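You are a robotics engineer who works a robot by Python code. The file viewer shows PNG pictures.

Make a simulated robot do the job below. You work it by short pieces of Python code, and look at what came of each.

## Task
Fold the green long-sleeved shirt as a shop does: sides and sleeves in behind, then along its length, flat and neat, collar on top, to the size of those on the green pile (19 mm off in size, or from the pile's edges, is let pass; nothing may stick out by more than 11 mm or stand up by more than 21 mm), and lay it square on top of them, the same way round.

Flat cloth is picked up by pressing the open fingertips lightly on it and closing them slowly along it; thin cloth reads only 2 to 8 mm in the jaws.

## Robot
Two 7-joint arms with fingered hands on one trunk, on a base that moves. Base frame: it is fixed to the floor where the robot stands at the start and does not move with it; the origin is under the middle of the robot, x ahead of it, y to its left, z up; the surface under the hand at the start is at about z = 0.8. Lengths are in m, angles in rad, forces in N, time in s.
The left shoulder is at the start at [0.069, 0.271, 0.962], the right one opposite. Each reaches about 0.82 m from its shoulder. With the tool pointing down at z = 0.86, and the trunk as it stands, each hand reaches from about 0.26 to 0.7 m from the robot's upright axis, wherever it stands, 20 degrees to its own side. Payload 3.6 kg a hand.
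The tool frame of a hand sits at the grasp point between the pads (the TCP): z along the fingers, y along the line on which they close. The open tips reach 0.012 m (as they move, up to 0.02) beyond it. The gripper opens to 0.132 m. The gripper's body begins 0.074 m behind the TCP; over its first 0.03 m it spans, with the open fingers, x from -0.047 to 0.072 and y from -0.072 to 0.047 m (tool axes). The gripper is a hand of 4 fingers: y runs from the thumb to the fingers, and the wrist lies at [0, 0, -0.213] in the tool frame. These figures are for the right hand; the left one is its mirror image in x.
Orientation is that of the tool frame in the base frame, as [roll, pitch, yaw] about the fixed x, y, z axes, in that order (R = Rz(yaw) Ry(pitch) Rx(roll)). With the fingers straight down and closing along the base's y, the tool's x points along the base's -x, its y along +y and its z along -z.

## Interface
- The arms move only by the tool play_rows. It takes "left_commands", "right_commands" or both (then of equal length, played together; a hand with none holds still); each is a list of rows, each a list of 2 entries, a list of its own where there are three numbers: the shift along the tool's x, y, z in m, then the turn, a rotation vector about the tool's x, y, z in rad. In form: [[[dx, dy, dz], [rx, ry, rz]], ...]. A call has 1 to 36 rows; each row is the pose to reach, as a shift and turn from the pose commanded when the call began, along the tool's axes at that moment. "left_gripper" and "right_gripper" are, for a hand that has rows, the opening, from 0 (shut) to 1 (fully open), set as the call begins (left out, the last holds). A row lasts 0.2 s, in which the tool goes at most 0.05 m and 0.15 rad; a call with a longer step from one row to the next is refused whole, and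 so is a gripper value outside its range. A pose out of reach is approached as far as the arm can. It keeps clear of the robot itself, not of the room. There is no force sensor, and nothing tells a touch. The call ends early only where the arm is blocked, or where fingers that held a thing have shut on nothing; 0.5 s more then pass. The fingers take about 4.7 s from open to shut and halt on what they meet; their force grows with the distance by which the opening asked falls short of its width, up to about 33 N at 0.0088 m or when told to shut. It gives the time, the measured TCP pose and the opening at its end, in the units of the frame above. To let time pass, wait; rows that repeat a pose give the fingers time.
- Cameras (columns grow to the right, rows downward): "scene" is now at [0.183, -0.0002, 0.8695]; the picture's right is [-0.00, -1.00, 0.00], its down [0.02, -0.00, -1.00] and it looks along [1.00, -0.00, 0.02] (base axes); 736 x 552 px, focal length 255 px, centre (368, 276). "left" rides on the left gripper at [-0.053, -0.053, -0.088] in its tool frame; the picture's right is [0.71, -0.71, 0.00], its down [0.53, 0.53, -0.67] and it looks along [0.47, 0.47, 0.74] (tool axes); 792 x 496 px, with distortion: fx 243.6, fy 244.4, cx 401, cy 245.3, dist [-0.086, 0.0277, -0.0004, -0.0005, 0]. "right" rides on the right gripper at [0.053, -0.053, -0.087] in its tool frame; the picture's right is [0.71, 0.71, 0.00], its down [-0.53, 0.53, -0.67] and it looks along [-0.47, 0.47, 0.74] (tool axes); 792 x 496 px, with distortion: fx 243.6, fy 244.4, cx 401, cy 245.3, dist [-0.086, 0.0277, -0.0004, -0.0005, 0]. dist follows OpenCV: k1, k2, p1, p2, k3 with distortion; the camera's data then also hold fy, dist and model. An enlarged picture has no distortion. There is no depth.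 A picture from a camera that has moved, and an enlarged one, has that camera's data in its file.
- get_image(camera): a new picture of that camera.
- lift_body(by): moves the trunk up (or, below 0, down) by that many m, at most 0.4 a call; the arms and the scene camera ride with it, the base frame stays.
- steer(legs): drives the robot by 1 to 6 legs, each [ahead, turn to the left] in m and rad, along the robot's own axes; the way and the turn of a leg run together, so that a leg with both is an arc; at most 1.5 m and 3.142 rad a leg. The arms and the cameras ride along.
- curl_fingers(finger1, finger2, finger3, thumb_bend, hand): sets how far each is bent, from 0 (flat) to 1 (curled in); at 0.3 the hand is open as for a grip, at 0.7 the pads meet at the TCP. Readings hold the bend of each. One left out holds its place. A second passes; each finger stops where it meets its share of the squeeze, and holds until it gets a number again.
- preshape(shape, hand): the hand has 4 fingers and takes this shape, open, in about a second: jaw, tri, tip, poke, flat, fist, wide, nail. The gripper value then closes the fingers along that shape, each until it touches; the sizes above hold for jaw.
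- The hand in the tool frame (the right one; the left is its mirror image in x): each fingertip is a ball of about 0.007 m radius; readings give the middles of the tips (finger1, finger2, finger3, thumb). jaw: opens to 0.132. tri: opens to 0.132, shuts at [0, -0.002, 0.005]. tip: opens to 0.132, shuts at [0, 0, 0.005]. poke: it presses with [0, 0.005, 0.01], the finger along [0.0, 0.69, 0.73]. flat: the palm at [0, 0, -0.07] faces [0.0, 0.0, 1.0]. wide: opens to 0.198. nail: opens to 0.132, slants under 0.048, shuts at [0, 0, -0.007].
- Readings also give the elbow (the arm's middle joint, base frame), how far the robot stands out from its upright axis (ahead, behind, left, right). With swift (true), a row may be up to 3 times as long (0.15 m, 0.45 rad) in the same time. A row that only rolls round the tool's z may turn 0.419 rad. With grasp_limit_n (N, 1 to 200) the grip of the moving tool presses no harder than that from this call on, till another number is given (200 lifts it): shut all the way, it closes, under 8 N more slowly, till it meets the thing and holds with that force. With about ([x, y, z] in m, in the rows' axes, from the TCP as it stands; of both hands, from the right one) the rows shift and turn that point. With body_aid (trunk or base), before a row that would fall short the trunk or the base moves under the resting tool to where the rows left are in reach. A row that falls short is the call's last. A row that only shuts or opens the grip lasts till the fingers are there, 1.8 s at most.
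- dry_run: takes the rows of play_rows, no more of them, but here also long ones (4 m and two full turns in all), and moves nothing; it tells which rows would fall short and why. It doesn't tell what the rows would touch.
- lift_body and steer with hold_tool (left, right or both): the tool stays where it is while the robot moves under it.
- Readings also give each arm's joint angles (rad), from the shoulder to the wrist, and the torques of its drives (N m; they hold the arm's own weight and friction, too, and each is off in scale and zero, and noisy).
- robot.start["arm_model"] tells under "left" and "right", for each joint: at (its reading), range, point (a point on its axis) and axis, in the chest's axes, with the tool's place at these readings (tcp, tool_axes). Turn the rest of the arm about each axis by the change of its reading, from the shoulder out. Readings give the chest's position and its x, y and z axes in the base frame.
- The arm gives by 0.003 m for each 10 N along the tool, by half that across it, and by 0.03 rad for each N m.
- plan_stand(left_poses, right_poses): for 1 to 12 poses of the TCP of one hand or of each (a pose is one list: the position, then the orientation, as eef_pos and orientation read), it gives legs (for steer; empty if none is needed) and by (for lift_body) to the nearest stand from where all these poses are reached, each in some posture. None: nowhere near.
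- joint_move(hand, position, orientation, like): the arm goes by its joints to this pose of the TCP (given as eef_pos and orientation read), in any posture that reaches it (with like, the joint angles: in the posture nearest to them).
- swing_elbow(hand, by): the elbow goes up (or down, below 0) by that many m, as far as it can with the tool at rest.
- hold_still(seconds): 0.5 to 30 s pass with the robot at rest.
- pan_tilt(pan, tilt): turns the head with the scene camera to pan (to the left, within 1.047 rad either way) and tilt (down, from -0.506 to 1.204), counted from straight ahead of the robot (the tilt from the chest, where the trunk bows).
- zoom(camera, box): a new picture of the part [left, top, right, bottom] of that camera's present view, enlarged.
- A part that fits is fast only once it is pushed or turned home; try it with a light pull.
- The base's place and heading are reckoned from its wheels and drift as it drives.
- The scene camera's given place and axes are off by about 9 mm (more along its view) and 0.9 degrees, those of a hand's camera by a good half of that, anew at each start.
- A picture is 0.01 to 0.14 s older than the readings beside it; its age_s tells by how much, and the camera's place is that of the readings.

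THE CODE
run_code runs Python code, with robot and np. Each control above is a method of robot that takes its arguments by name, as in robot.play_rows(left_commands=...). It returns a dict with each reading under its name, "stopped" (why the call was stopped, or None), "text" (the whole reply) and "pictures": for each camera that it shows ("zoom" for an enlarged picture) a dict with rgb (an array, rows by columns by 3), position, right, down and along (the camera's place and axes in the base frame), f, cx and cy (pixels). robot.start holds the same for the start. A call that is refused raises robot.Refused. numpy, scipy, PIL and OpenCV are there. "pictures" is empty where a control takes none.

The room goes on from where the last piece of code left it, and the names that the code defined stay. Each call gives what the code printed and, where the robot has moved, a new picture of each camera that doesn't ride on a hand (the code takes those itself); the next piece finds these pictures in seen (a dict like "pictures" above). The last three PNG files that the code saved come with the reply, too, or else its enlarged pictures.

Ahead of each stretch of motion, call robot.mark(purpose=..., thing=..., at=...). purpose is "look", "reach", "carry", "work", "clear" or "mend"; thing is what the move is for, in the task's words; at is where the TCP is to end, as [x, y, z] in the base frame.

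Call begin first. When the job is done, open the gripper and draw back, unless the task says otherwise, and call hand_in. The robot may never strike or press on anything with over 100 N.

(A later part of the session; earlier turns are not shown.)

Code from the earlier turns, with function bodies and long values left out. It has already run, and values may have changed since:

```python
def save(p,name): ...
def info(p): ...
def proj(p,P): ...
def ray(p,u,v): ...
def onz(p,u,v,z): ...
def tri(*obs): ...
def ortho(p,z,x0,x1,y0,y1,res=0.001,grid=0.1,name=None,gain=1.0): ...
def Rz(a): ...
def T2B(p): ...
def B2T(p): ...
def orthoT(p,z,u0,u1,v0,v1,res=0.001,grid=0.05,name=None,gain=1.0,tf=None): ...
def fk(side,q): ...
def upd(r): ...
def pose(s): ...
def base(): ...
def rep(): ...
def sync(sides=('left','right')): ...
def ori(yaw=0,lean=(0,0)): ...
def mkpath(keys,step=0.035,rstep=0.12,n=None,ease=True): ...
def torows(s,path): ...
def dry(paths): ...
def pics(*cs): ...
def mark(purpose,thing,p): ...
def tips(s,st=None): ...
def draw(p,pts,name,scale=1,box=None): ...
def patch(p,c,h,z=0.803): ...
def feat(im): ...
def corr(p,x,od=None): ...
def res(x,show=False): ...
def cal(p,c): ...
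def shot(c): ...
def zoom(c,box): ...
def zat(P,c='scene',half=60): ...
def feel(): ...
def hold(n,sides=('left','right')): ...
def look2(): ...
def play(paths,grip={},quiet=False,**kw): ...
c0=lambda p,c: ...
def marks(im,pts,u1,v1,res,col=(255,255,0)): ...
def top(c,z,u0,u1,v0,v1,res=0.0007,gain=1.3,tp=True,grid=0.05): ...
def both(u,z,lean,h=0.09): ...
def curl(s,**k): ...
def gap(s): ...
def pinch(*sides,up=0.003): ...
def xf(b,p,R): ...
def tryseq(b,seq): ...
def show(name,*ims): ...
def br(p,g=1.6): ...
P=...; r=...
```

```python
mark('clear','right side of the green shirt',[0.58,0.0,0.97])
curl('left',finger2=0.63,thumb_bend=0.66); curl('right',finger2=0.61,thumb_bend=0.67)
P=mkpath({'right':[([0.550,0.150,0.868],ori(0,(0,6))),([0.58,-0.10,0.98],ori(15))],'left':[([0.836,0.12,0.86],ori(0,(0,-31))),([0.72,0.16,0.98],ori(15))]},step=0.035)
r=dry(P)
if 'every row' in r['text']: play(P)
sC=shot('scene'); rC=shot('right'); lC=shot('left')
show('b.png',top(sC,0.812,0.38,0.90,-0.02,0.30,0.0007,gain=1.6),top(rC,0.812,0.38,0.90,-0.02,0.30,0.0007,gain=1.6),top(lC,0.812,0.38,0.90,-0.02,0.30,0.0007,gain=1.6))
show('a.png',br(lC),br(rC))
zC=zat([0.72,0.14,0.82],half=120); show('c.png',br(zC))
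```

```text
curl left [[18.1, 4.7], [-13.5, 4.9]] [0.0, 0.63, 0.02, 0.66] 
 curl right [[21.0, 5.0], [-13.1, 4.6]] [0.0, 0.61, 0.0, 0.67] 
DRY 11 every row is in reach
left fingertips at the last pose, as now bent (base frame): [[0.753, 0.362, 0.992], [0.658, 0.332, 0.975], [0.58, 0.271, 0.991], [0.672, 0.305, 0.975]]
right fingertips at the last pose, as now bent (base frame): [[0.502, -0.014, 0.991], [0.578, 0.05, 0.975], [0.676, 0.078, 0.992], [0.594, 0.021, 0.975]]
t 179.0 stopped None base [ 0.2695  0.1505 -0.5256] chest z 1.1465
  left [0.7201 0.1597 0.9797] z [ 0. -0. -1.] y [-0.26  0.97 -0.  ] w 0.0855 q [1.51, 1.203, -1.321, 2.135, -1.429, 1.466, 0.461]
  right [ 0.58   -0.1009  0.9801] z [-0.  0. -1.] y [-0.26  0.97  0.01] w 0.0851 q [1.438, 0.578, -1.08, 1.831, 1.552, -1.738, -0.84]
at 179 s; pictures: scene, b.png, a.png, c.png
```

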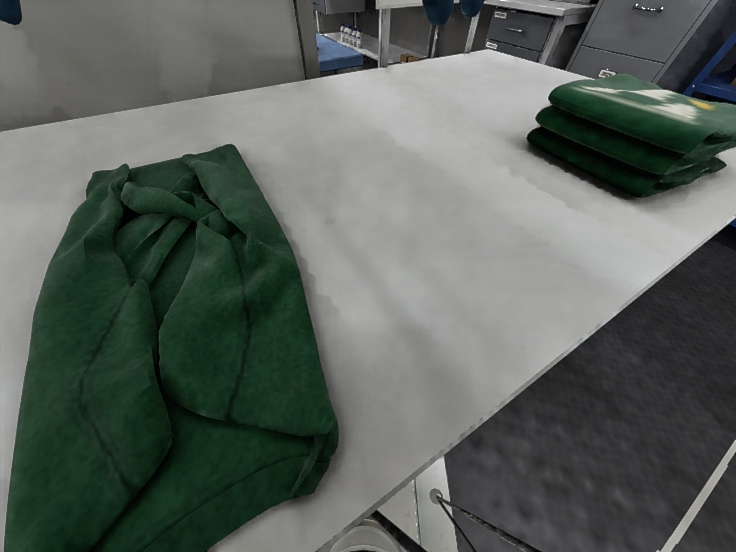

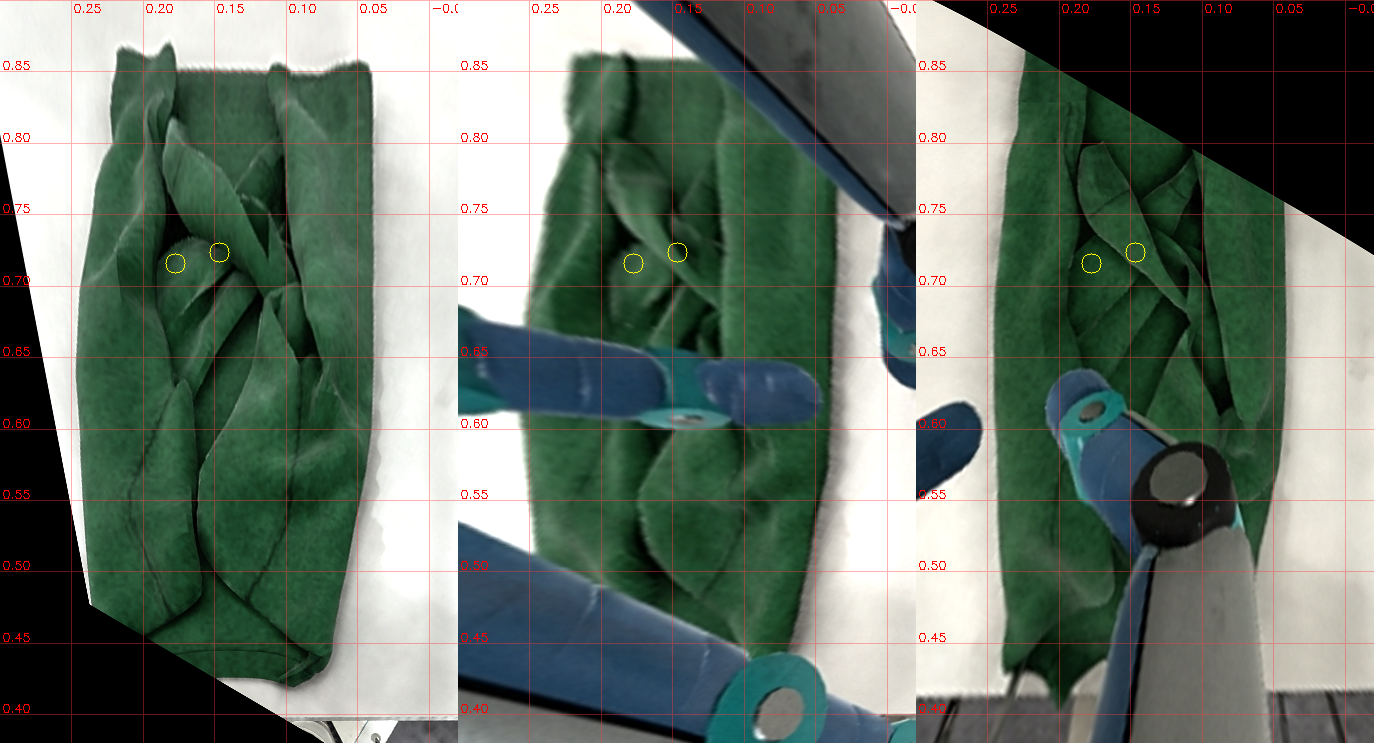

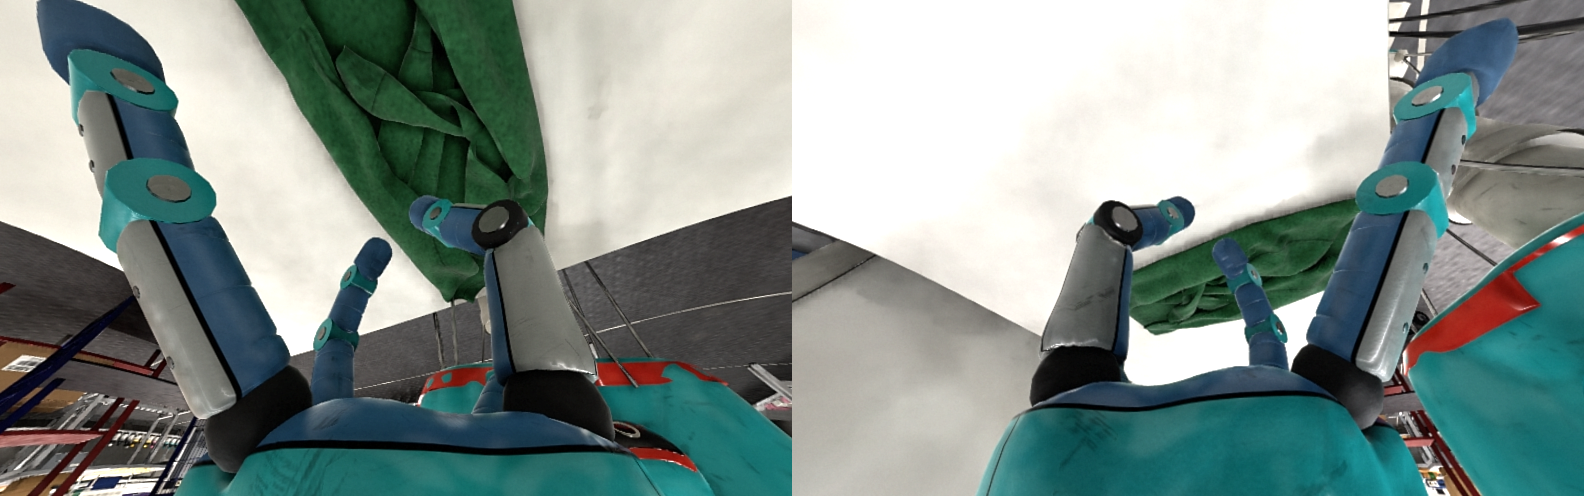

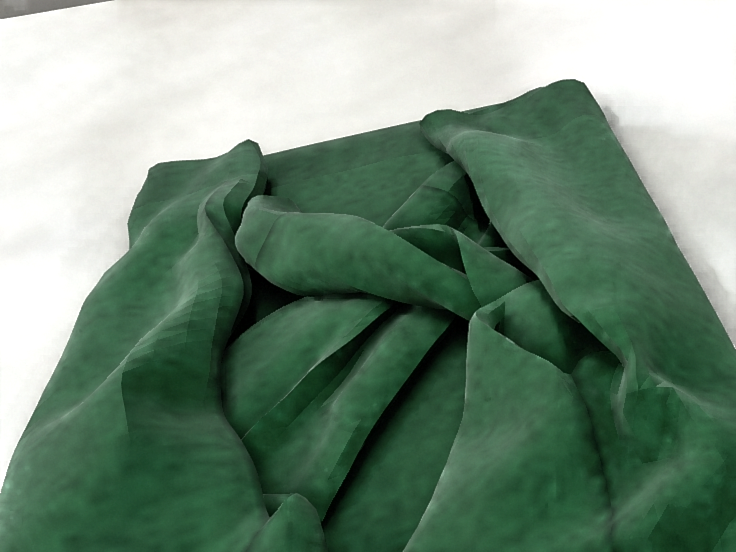

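```python
mark('reach','shoulders of the green shirt',[0.45,0.08,0.86])
r=upd(robot.steer(legs=[[0.0,float(-base()[2])],[-0.20,0.0]])); print([l for l in r['text'].split('\n') if ':' not in l[:32]]); sync(); rep()
sD=shot('scene'); zD=zat([0.44,0.15,0.81],half=110)
show('b.png',top(sD,0.812,0.38,0.90,-0.02,0.30,0.0007,gain=1.6),top(zD,0.808,0.37,0.55,0.02,0.28,0.0004,gain=1.6))
show('c.png',br(zD))
```

```text
[]
t 182.7 stopped None base [0.0708 0.1347 0.0184] chest z 1.1465
  left [0.4519 0.3741 0.9795] z [ 0. -0. -1.] y [-0.72  0.69 -0.  ] w 0.0855 q [1.508, 1.203, -1.321, 2.133, -1.429, 1.466, 0.459]
  right [0.4662 0.0795 0.9792] z [ 0.  0. -1.] y [-0.72  0.69 -0.  ] w 0.0851 q [1.44, 0.578, -1.084, 1.836, 1.543, -1.737, -0.841]
at 183 s; pictures: scene, b.png, c.png
```

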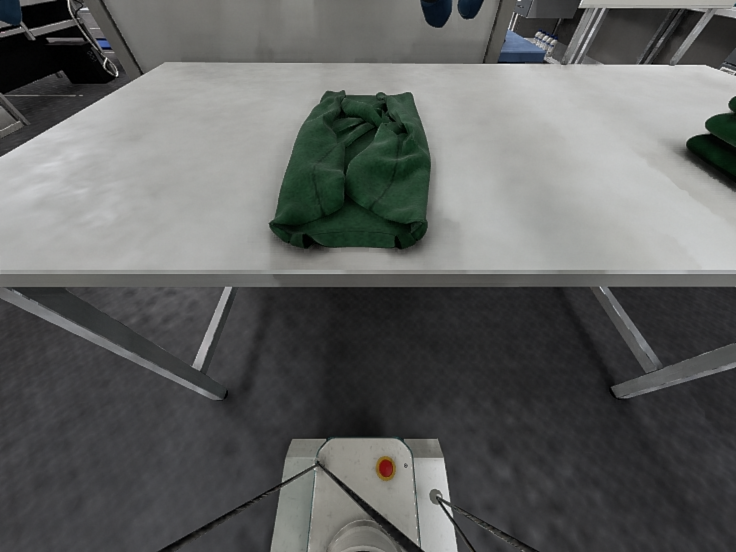

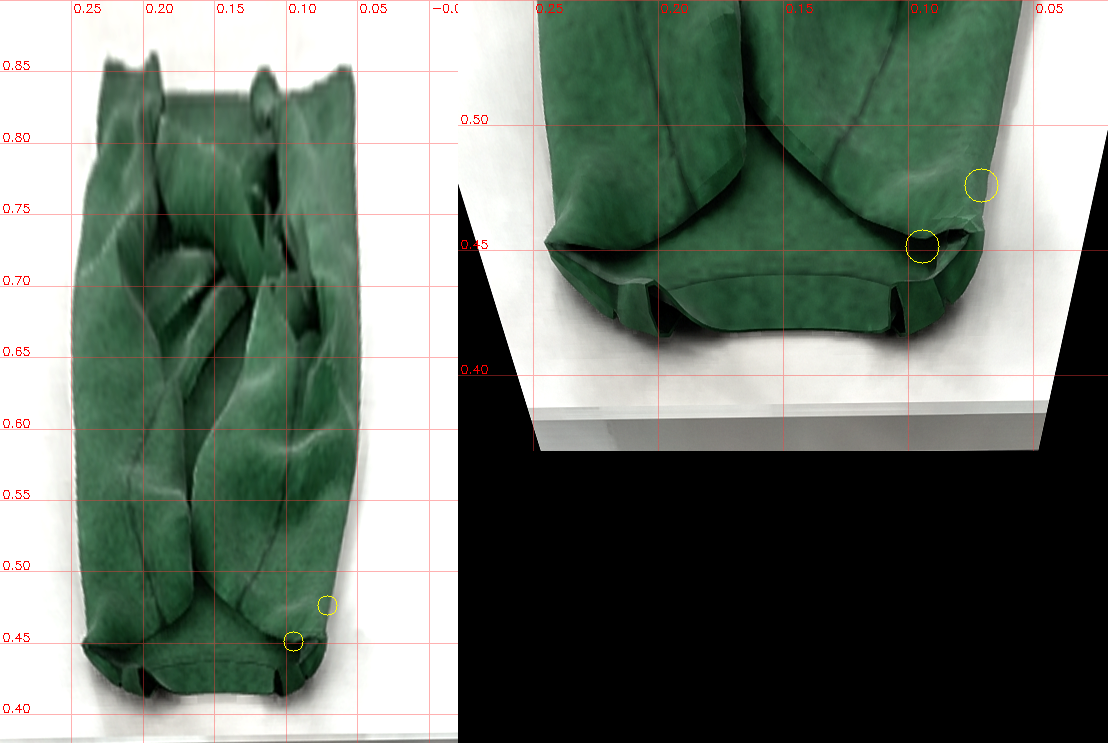

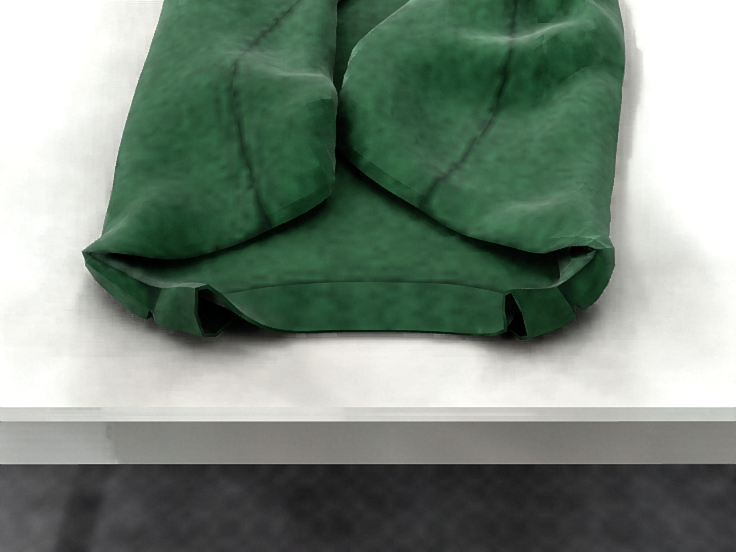

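```python
oL,oR=ori(20,(24,0)),ori(-20,(24,0))
P=mkpath({'left':[([0.447,0.25,0.90],ori(24,(20,0))),([0.447,0.233,0.862],oL)],'right':[([0.447,0.075,0.90],ori(-12,(20,0))),([0.447,0.078,0.862],oR)]},step=0.035,rstep=0.14)
Q={s:P[s]+[(P[s][-1][0]-[0,0,0.05],P[s][-1][1])] for s in P}
Q['left']+=[(np.array([0.425,0.233,0.87]),ori(20,(16,0))),(np.array([0.415,0.233,0.95]),ori(20,(5,0))),(np.array([0.53,0.233,0.99]),ori(20,(-3,0))),(np.array([0.62,0.233,0.95]),ori(20,(-10,0)))]
Q['right']+=[(np.array([0.425,0.078,0.87]),ori(-20,(16,0))),(np.array([0.415,0.078,0.95]),ori(-20,(5,0))),(np.array([0.53,0.078,0.99]),ori(-20,(-3,0))),(np.array([0.62,0.078,0.95]),ori(-20,(-10,0)))]
r=dry(Q)
if 'every row' in r['text']:
    play(P)
    for s in('left','right'): curl(s,finger2=0.59,thumb_bend=0.59)
    show('b.png',top('left',0.812,0.37,0.55,0.1,0.30,0.0004,gain=1.6),top('right',0.812,0.37,0.55,0.0,0.2,0.0004,gain=1.6),top('scene',0.812,0.37,0.55,0.02,0.28,0.0004,gain=1.6))
    show('a.png',br(shot('left')),br(shot('right')))
```

```text
DRY 16 every row is in reach
left fingertips at the last pose, as now bent (base frame): [[0.634, 0.419, 0.946], [0.541, 0.381, 0.947], [0.472, 0.313, 0.977], [0.558, 0.355, 0.945]]
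right fingertips at the last pose, as now bent (base frame): [[0.492, 0.227, 0.977], [0.588, 0.235, 0.944], [0.685, 0.202, 0.946], [0.584, 0.202, 0.946]]
t 185.4 stopped None base [0.0708 0.1347 0.0184] chest z 1.1466
  left [0.4465 0.2331 0.862 ] z [ 0.4   0.   -0.91] y [-0.31  0.94 -0.14] w 0.0855 q [1.438, 0.654, -1.593, 2.203, -2.229, 1.443, 0.707]
  right [0.4463 0.0783 0.8617] z [ 0.41 -0.   -0.91] y [0.31 0.94 0.13] w 0.0851 q [1.175, 0.504, -1.316, 2.126, 0.803, -1.726, 0.557]
 curl left [[25.4, 4.4], [-25.1, 4.6]] [0.0, 0.59, 0.02, 0.59] 
 curl right [[24.7, 4.1], [-25.3, 5.4]] [0.0, 0.59, 0.0, 0.59]
at 187 s; pictures: scene, b.png, a.png
```

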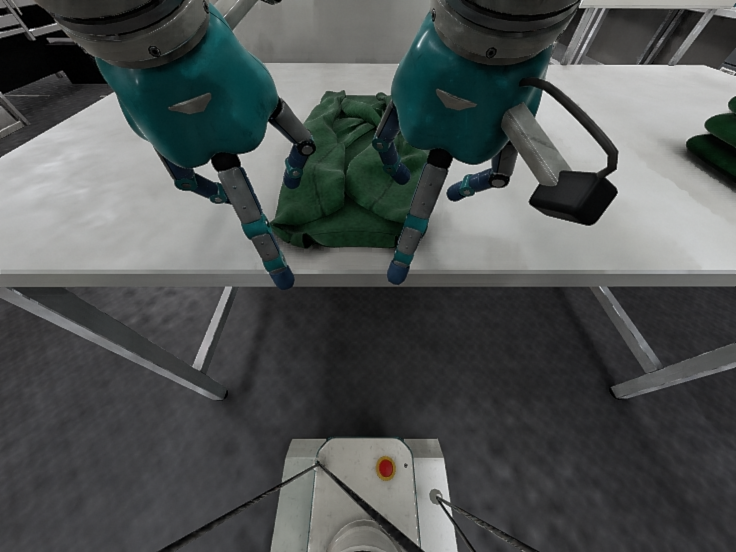

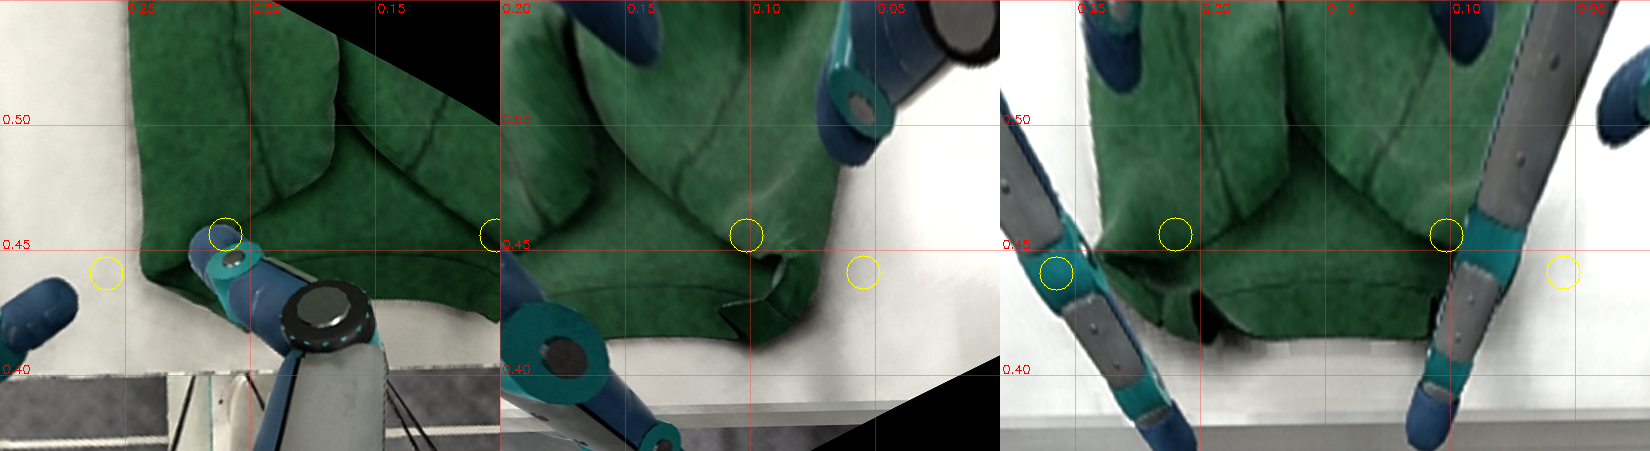

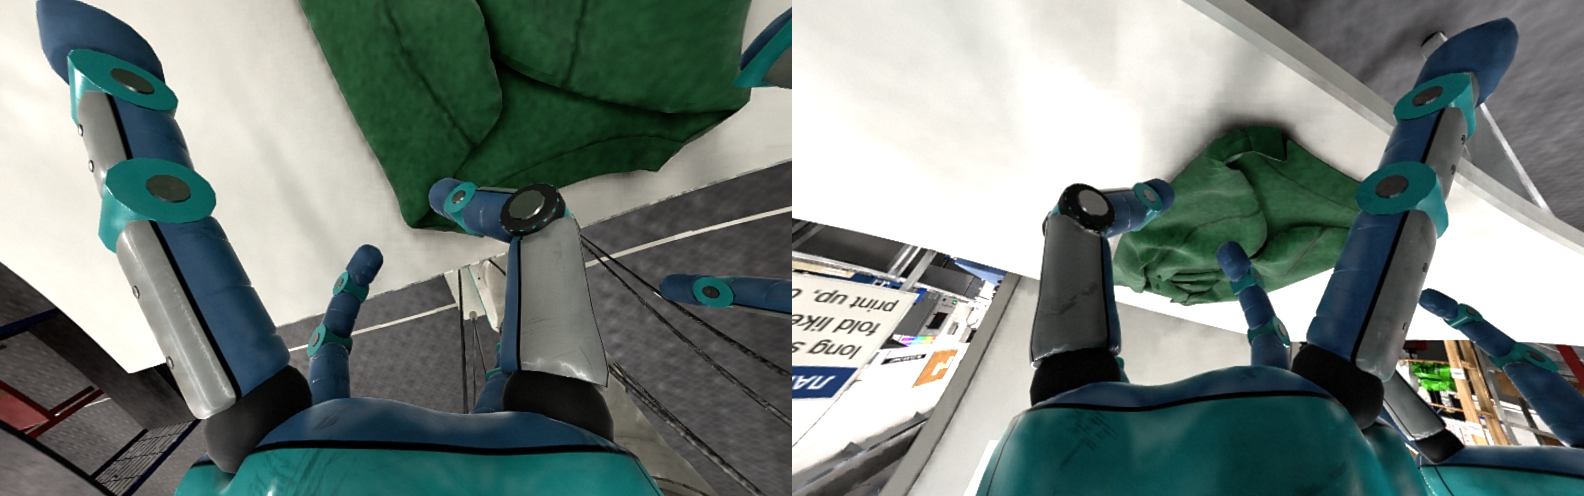

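```python
vl,vr=0.229,0.085
P=mkpath({'left':[([0.450,vl,0.8145],oL)],'right':[([0.450,vr,0.8125],oR)]},n=4); play(P,quiet=True); feel()
pinch('left','right',up=0.002); feel()
show('b.png',br(shot('left')),br(shot('right')))
mark('work','collar end of the green shirt',[0.73,vr,0.85])
if max(gap('left'),gap('right'))<0.018:
    P=mkpath({'left':[([0.44,vl,0.845],ori(20,(21,0))),([0.428,vl,0.875],ori(20,(16,0)))],'right':[([0.44,vr,0.845],ori(-20,(21,0))),([0.428,vr,0.875],ori(-20,(16,0)))]},step=0.018); play(P)
show('a.png',br(shot('left')),br(shot('right')))
show('c.png',br(zat([0.44,0.155,0.86],half=150)))
```

```text
left cmd [0.45   0.229  0.8145] err [-0.8  1.2  1.8] tips [[24.1, 4.3], [-25.1, 4.6]] w 0.0878 tq [10.41, 2.18, 4.0, 1.47]
  right cmd [0.45   0.085  0.8125] err [-0.5  0.3  1.4] tips [[24.7, 4.1], [-23.3, 5.5]] w 0.0874 tq [13.62, 1.37, 3.14, 0.76]
 curl left [[14.7, 4.6], [1.0, -1.0]] [0.0, 0.66, 0.02, 0.73] 
 curl right [[-1.0, -3.2], [-14.8, 8.2]] [0.0, 0.76, 0.0, 0.68] 
 curl right [[0.0, -3.5], [-11.1, 5.7]] [0.0, 0.77, 0.0, 0.69] 
gaps [np.float64(0.014), np.float64(0.0144)]
  left cmd [0.45   0.229  0.8145] err [-1.2  0.2  1.1] tips [[13.3, 5.3], [0.7, -0.8]] w 0.0842 tq [11.03, 2.89, 4.87, 0.96]
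  right cmd [0.45   0.085  0.8145] err [-0.7  0.5  0.2] tips [[0.0, -3.5], [-11.1, 5.7]] w 0.0855 tq [14.99, 2.32, 4.06, 1.21]
t 194.0 stopped None base [0.0708 0.1347 0.0184] chest z 1.1467
  left [0.4277 0.2294 0.8751] z [ 0.27 -0.   -0.96] y [-0.33  0.94 -0.1 ] w 0.0842 q [1.463, 0.67, -1.532, 2.196, -2.028, 1.417, 0.646]
  right [0.4278 0.0851 0.8755] z [ 0.27  0.   -0.96] y [0.33 0.94 0.09] w 0.0855 q [1.187, 0.487, -1.236, 2.11, 0.983, -1.749, 0.545]
at 194 s; pictures: scene, b.png, a.png, c.png
```

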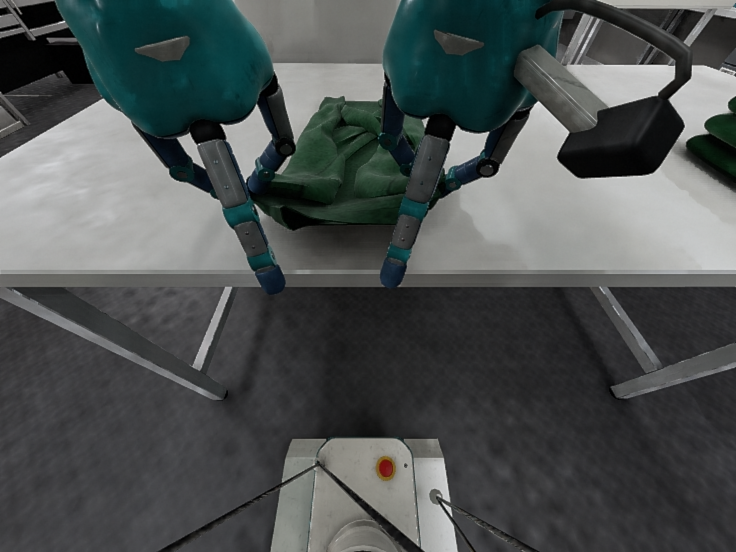

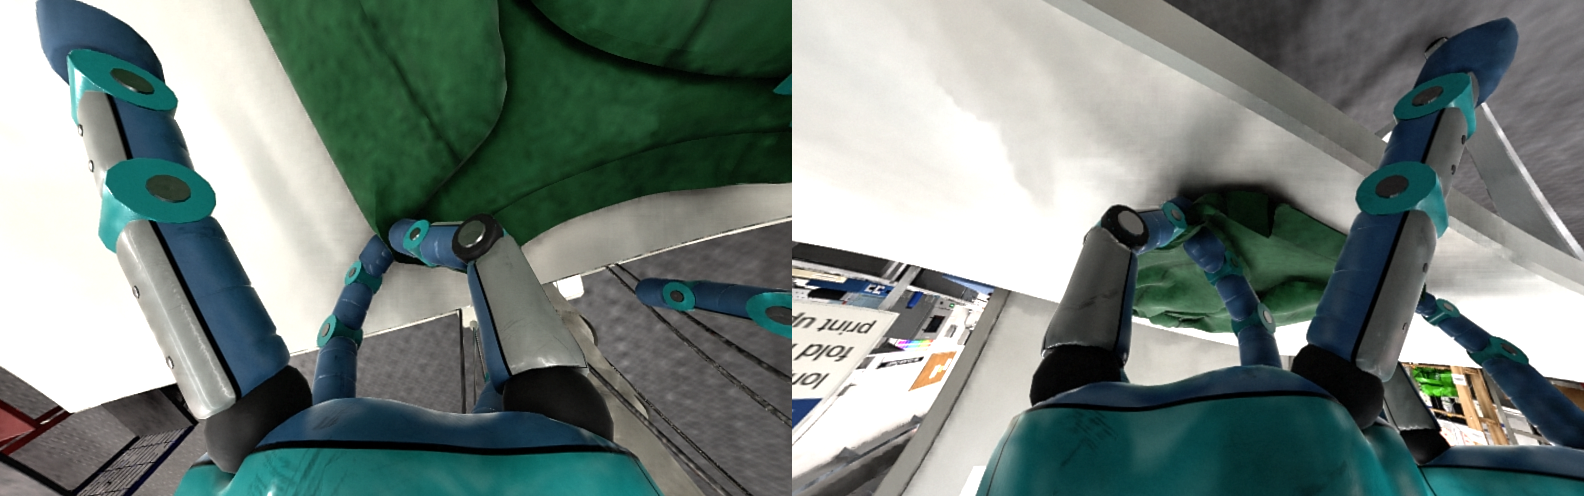

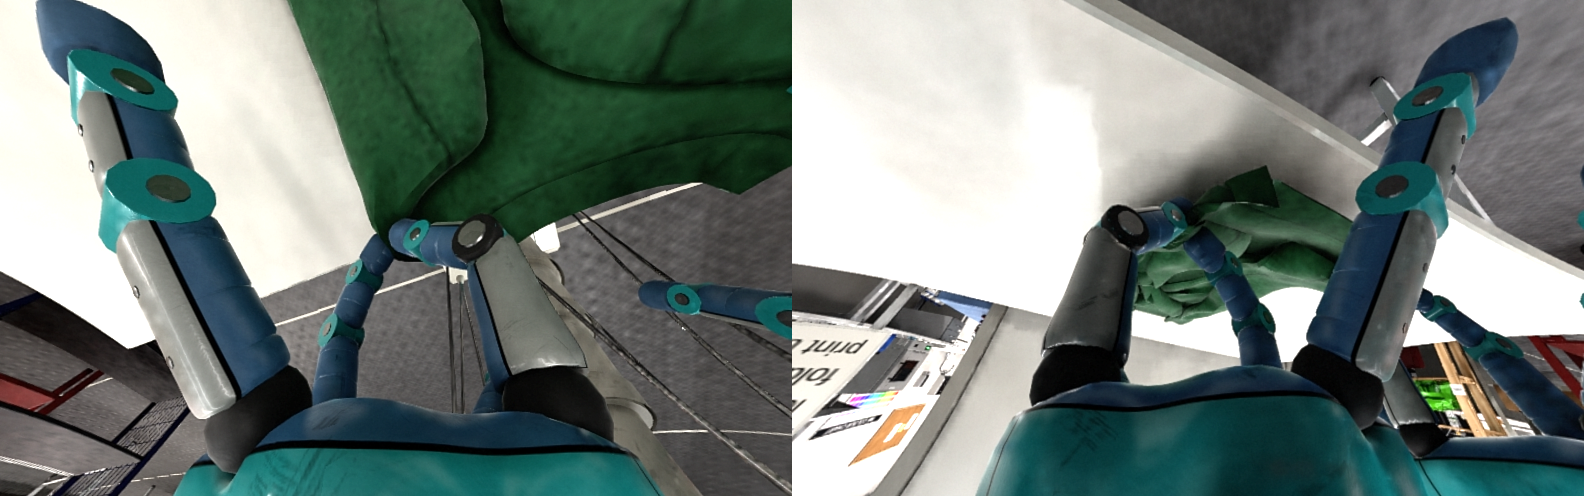

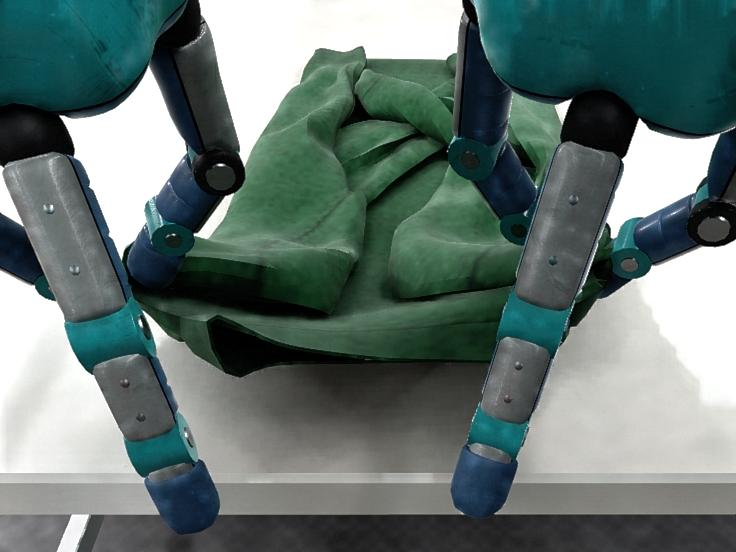

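```python
def bb(u,z,lean,dv=0): return ([u,vl+dv,z],ori(20,(lean,0))),([u,vr+dv,z],ori(-20,(lean,0)))
ks=[bb(0.412,0.945,7),bb(0.47,0.995,0),bb(0.545,0.995,-5),bb(0.60,0.965,-10)]
P=mkpath({'left':[k[0] for k in ks],'right':[k[1] for k in ks]},step=0.022)
r=dry(P)
if 'every row' in r['text']: play(P)
show('a.png',br(shot('left')),br(shot('right')))
show('c.png',br(zat([0.56,0.155,0.87],half=130)))
```

```text
DRY 15 every row is in reach
left fingertips at the last pose, as now bent (base frame): [[0.616, 0.411, 0.961], [0.524, 0.369, 0.96], [0.454, 0.305, 0.992], [0.533, 0.358, 0.965]]
right fingertips at the last pose, as now bent (base frame): [[0.471, 0.23, 0.992], [0.566, 0.217, 0.97], [0.664, 0.205, 0.961], [0.563, 0.206, 0.96]]
t 197.5 stopped None base [0.0708 0.1347 0.0184] chest z 1.1456
  left [0.5996 0.23   0.9648] z [-0.17 -0.   -0.99] y [-0.34  0.94  0.06] w 0.0842 q [1.607, 0.449, -1.326, 1.007, -1.374, 1.663, -0.361]
  right [0.599  0.0856 0.965 ] z [-0.17 -0.   -0.99] y [ 0.34  0.94 -0.06] w 0.0855 q [1.55, 0.337, -1.138, 0.93, 1.595, -1.759, -0.307]
at 198 s; pictures: scene, a.png, c.png
```

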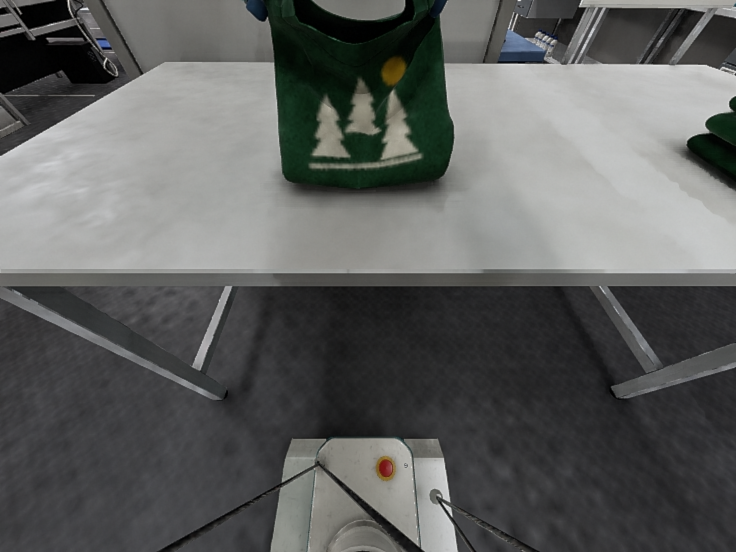

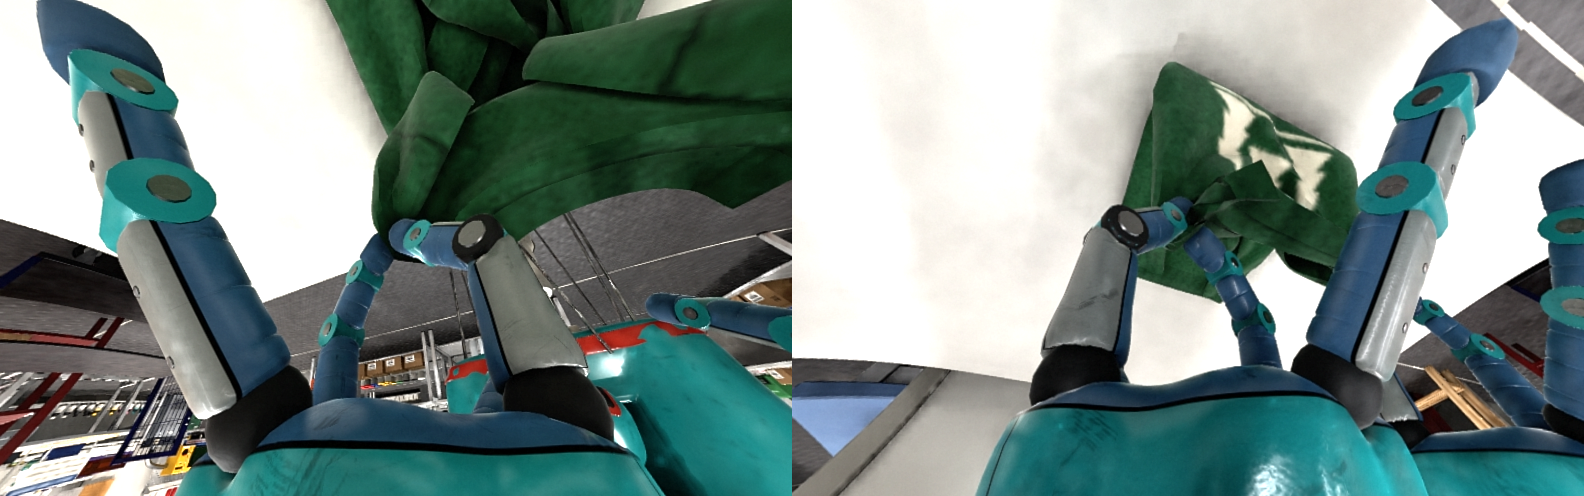

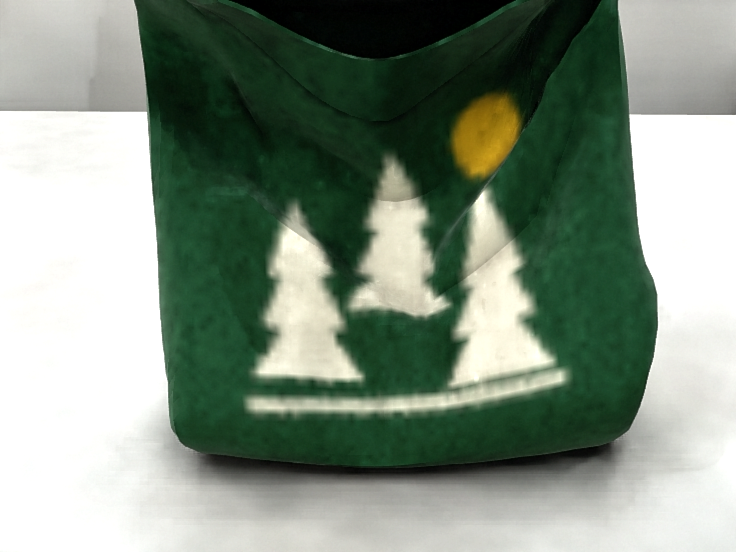

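```python
rE=shot('right')
r=upd(robot.steer(legs=[[0.18,0.0]],hold_tool='both')); print([l for l in r['text'].split('\n') if ':' not in l[:32]]); sync(); rep()
show('b.png',top(rE,0.808,0.48,0.85,0.0,0.30,0.0006,gain=1.6),top('right',0.808,0.48,0.85,0.0,0.30,0.0006,gain=1.6),top('left',0.808,0.48,0.85,0.0,0.30,0.0006,gain=1.6))
```

```text
[]
t 202.2 stopped None base [0.2477 0.1358 0.0184] chest z 1.1469
  left [0.5954 0.2306 0.9653] z [-0.17  0.   -0.98] y [-0.34  0.94  0.06] w 0.0842 q [1.541, 0.712, -1.288, 1.925, -1.34, 1.546, 0.276]
  right [0.5954 0.0861 0.9655] z [-0.18 -0.01 -0.98] y [ 0.33  0.94 -0.07] w 0.0855 q [1.407, 0.562, -1.103, 1.862, 1.689, -1.724, 0.372]
at 202 s; pictures: scene, b.png
```

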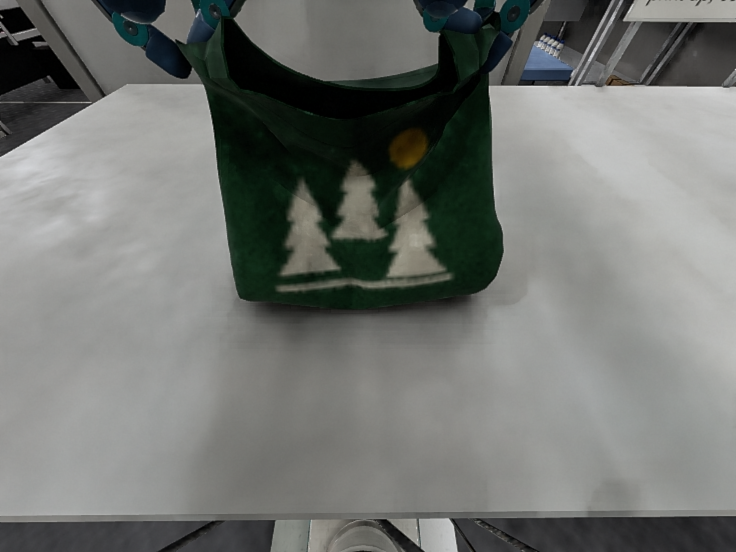

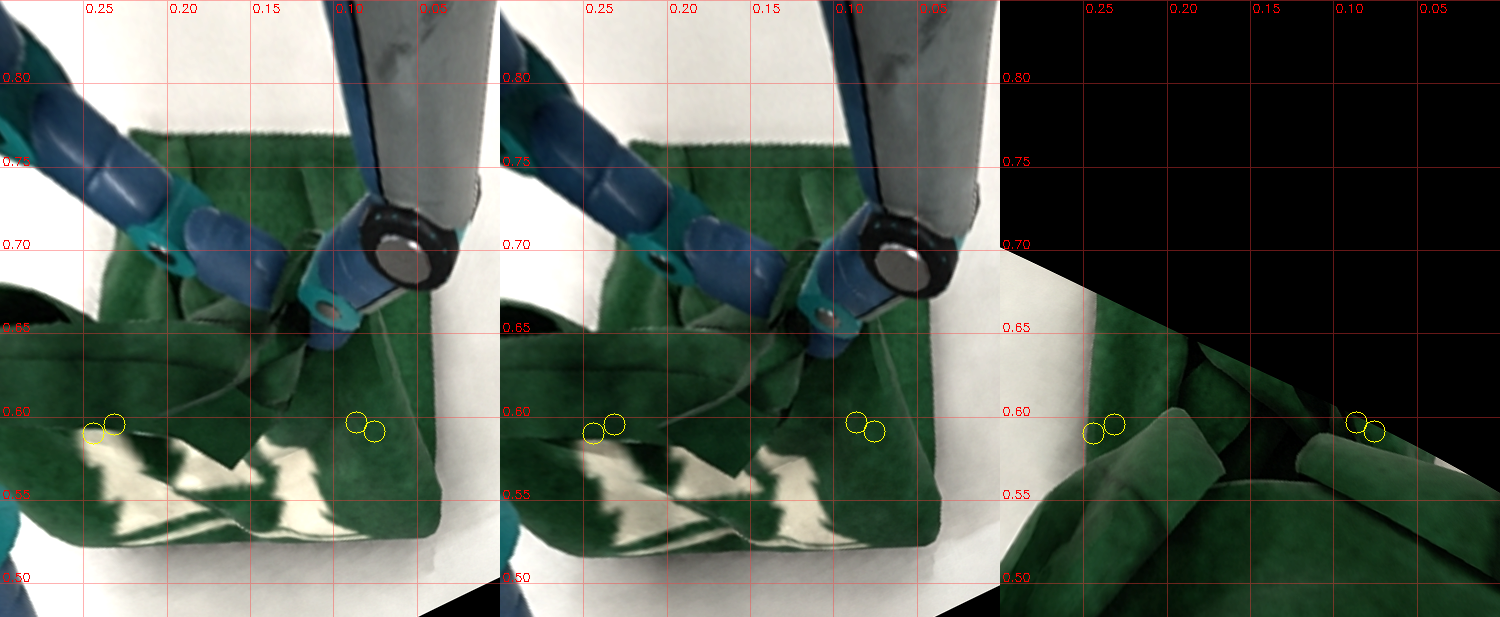

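```python
def bb2(u,z,lean,c,h): return ([u,c+h,z],ori(20,(lean,0))),([u,c-h,z],ori(-20,(lean,0)))
for L in (-50,-45,-40,-35,-30):
    a=np.radians(-L); zt=max(0.85,0.812+0.092*np.sin(a)-0.016*np.cos(a))
    ks=[bb2(0.665,0.93,L*0.62,0.150,0.076),bb2(0.732,zt,L,0.141,0.078)]
    P=mkpath({'left':[k[0] for k in ks],'right':[k[1] for k in ks]},step=0.02,rstep=0.08)
    r=dry(P)
    if 'every row' in r['text']: print(L,zt); play(P); break
show('a.png',br(shot('left')),br(shot('right')))
show('c.png',br(zat([0.68,0.145,0.83],half=130)))
show('b.png',top('scene',0.83,0.48,0.85,0.0,0.30,0.0006,gain=1.6),top('right',0.815,0.48,0.85,0.0,0.30,0.0006,gain=1.6),top('left',0.815,0.48,0.85,0.0,0.30,0.0006,gain=1.6))
```

```text
DRY 11 left hand would fall short: row 9, 10, 11 (row 9: joint 6 at its end (1 is at the shoulder); short by 0.017 m and 0.07 rad; no clear posture reaches the last pose from here; it does with the base 0.1 m ahead and 0.0 to the left and the trunk moved by -0.15; it does with the tool turned by [-0.035, -0.489, 0.175] rad about the base axes; with body_aid the robot looks for a place from which the rows are in reach)
right hand would fall short: row 9, 10, 11 (row 9: joint 6 at its end (1 is at the shoulder); short by 0.014 m and 0.052 rad; no clear posture reaches the last pose from here; it does with the base 0.1 m ahead and 0.0 to the left; it does with the tool turned by [0.244, -0.436, -0.175] rad about the base axes; with body_aid the robot looks for a place from which the rows are in reach)
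left fingertips at the last pose, as now bent (base frame): [[0.724, 0.425, 0.809], [0.654, 0.388, 0.872], [0.623, 0.333, 0.95], [0.665, 0.377, 0.872]]
right fingertips at the last pose, as now bent (base frame): [[0.643, 0.246, 0.949], [0.703, 0.226, 0.875], [0.775, 0.208, 0.808], [0.695, 0.213, 0.871]]
DRY 11 left hand would fall short: row 9, 10, 11 (row 9: joint 6 at its end (1 is at the shoulder); short by 0.012 m and 0.035 rad; no clear posture reaches the last pose from here; it does with the base 0.1 m ahead and 0.0 to the left; it does with the tool turned by [-0.052, -0.489, 0.157] rad about the base axes; with body_aid the robot looks for a place from which the rows are in reach)
right hand would fall short: row 9, 10, 11 (row 9: joint 6 at its end (1 is at the shoulder); short by 0.007 m and 0.017 rad; no clear posture reaches the last pose from here; it does with the base 0.1 m ahead and 0.0 to the left; it does with the tool turned by [0.262, -0.419, -0.157] rad about the base axes; with body_aid the robot looks for a place from which the rows are in reach)
left fingertips at the last pose, as now bent (base frame): [[0.729, 0.426, 0.809], [0.654, 0.388, 0.865], [0.617, 0.332, 0.939], [0.665, 0.377, 0.866]]
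right fingertips at the last pose, as now bent (base frame): [[0.636, 0.245, 0.938], [0.703, 0.226, 0.869], [0.78, 0.209, 0.808], [0.695, 0.213, 0.864]]
DRY 11 left hand would fall short: row 10, 11 (row 10: the arm is stretched; short by 0.016 m and 0.035 rad; the last pose is in reach with the trunk moved by -0.1 m; with body_aid the robot looks for a place from which the rows are in reach)
right hand would fall short: row 10, 11 (row 10: the arm is stretched; short by 0.01 m and 0.035 rad; the last pose is in reach with the trunk moved by -0.1 m; with body_aid the robot looks for a place from which the rows are in reach)
left fingertips at the last pose, as now bent (base frame): [[0.734, 0.427, 0.809], [0.654, 0.388, 0.857], [0.611, 0.33, 0.927], [0.665, 0.377, 0.859]]
right fingertips at the last pose, as now bent (base frame): [[0.63, 0.243, 0.926], [0.703, 0.226, 0.862], [0.784, 0.21, 0.808], [0.695, 0.213, 0.856]]
DRY 11 left hand would fall short: row 10, 11 (row 10: the arm is stretched; short by 0.004 m and 0.0 rad; the last pose is in reach with the trunk moved by -0.05 m; with body_aid the robot looks for a place from which the rows are in reach)
right hand would fall short: row 11 (row 11: the arm is stretched; short by 0.005 m and 0.017 rad; the last pose is in reach with the trunk moved by -0.05 m; with body_aid the robot looks for a place from which the rows are in reach)
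left fingertips at the last pose, as now bent (base frame): [[0.738, 0.428, 0.809], [0.655, 0.388, 0.849], [0.605, 0.329, 0.914], [0.665, 0.377, 0.852]]
right fingertips at the last pose, as now bent (base frame): [[0.625, 0.242, 0.913], [0.702, 0.226, 0.855], [0.788, 0.211, 0.808], [0.696, 0.213, 0.848]]
DRY 11 every row is in reach
left fingertips at the last pose, as now bent (base frame): [[0.741, 0.429, 0.814], [0.655, 0.388, 0.847], [0.6, 0.328, 0.906], [0.665, 0.377, 0.85]]
right fingertips at the last pose, as now bent (base frame): [[0.62, 0.241, 0.905], [0.702, 0.226, 0.854], [0.792, 0.211, 0.814], [0.696, 0.214, 0.846]]
-30 0.85
t 205.1 stopped None base [0.2475 0.1358 0.0184] chest z 1.1469
  left [0.732  0.2186 0.8493] z [-0.5  -0.   -0.87] y [-0.3   0.94  0.17] w 0.0842 q [1.445, 0.117, -1.393, 0.449, -1.286, 1.785, -0.641]
  right [0.7321 0.0635 0.8494] z [-0.5  -0.   -0.87] y [ 0.29  0.94 -0.17] w 0.0851 q [1.375, 0.182, -1.201, 0.583, 1.676, -1.824, -0.546]
at 206 s; pictures: scene, a.png, c.png, b.png
```

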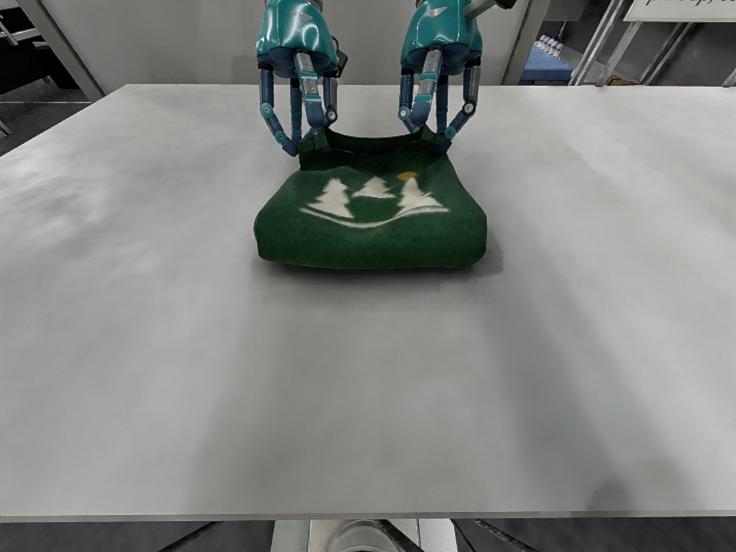

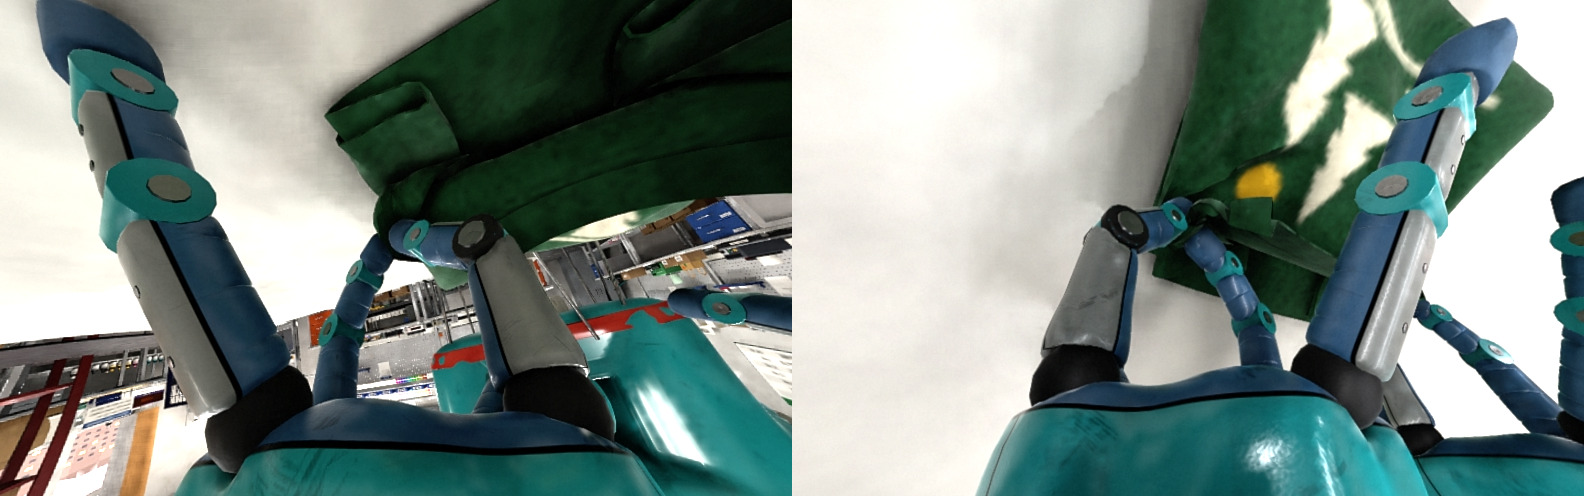

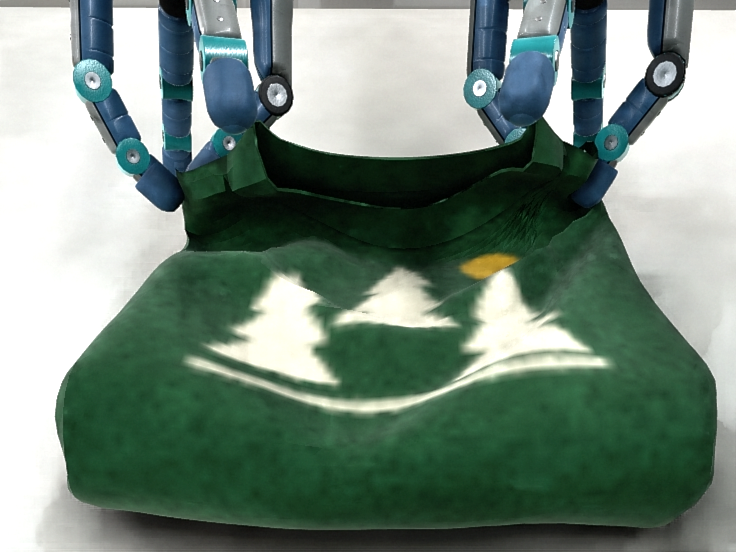

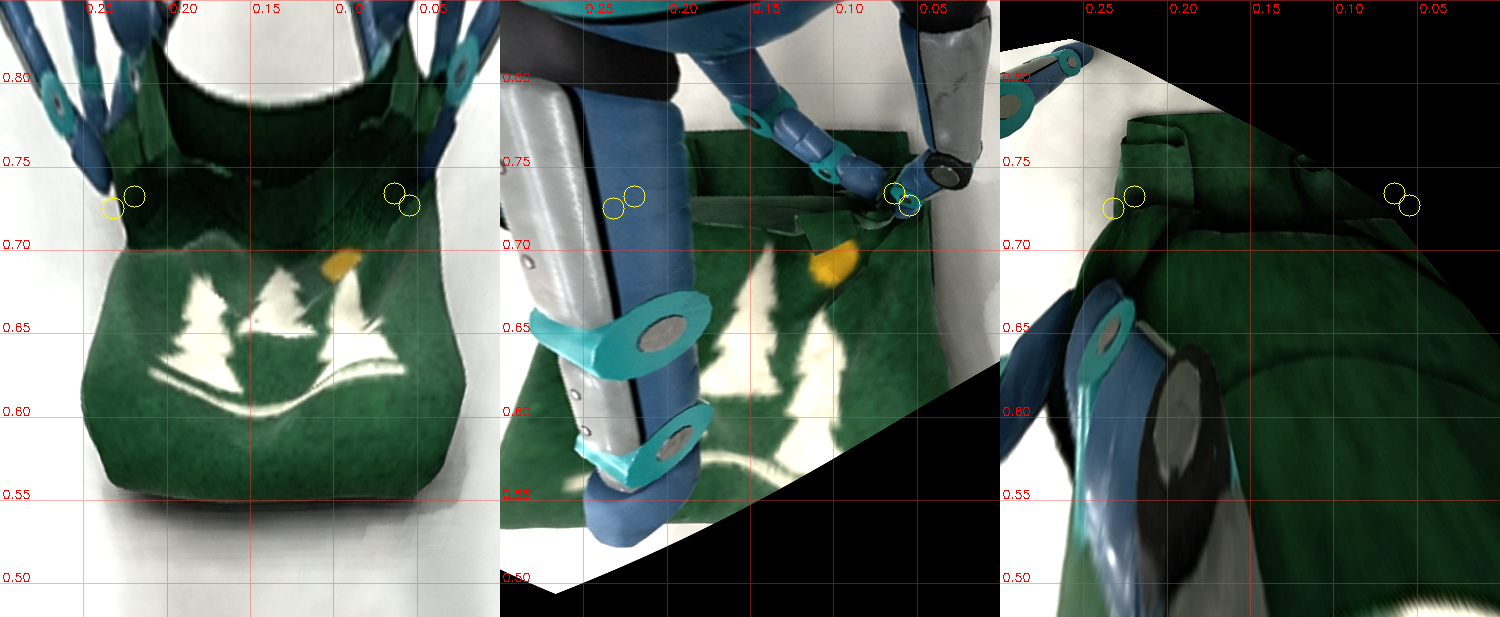

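```python
k=bb2(0.740,0.845,-26,0.141,0.078); P=mkpath({'left':[k[0]],'right':[k[1]]},n=2); r=dry(P)
if 'every row' in r['text']: play(P,quiet=True)
mark('clear','green shirt',[0.78,0.02,0.85])
curl('left',finger2=0.62,thumb_bend=0.68); curl('right',finger2=0.68,thumb_bend=0.62)
show('a.png',br(zat([0.70,0.145,0.83],half=110)))
k=bb2(0.775,0.848,-14,0.141,0.105); P=mkpath({'left':[k[0]],'right':[k[1]]},n=4); r=dry(P)
if 'every row' in r['text']: play(P,quiet=True)
show('b.png',br(shot('left')),br(shot('right')))
show('c.png',br(zat([0.70,0.145,0.83],half=130)))
```

```text
DRY 2 every row is in reach
left fingertips at the last pose, as now bent (base frame): [[0.751, 0.431, 0.815], [0.663, 0.39, 0.842], [0.605, 0.329, 0.896], [0.673, 0.379, 0.845]]
right fingertips at the last pose, as now bent (base frame): [[0.624, 0.242, 0.895], [0.71, 0.227, 0.849], [0.802, 0.214, 0.815], [0.704, 0.216, 0.841]]
 curl left [[18.3, 5.0], [-9.5, 5.7]] [0.0, 0.62, 0.01, 0.68] 
 curl right [[9.3, 6.0], [-19.8, 4.7]] [0.0, 0.69, 0.0, 0.62] 
DRY 4 every row is in reach
left fingertips at the last pose, as now bent (base frame): [[0.783, 0.466, 0.837], [0.689, 0.429, 0.845], [0.624, 0.361, 0.882], [0.705, 0.404, 0.842]]
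right fingertips at the last pose, as now bent (base frame): [[0.656, 0.221, 0.88], [0.748, 0.218, 0.842], [0.846, 0.196, 0.837], [0.744, 0.188, 0.844]]
at 213 s; pictures: scene, a.png, b.png, c.png
```

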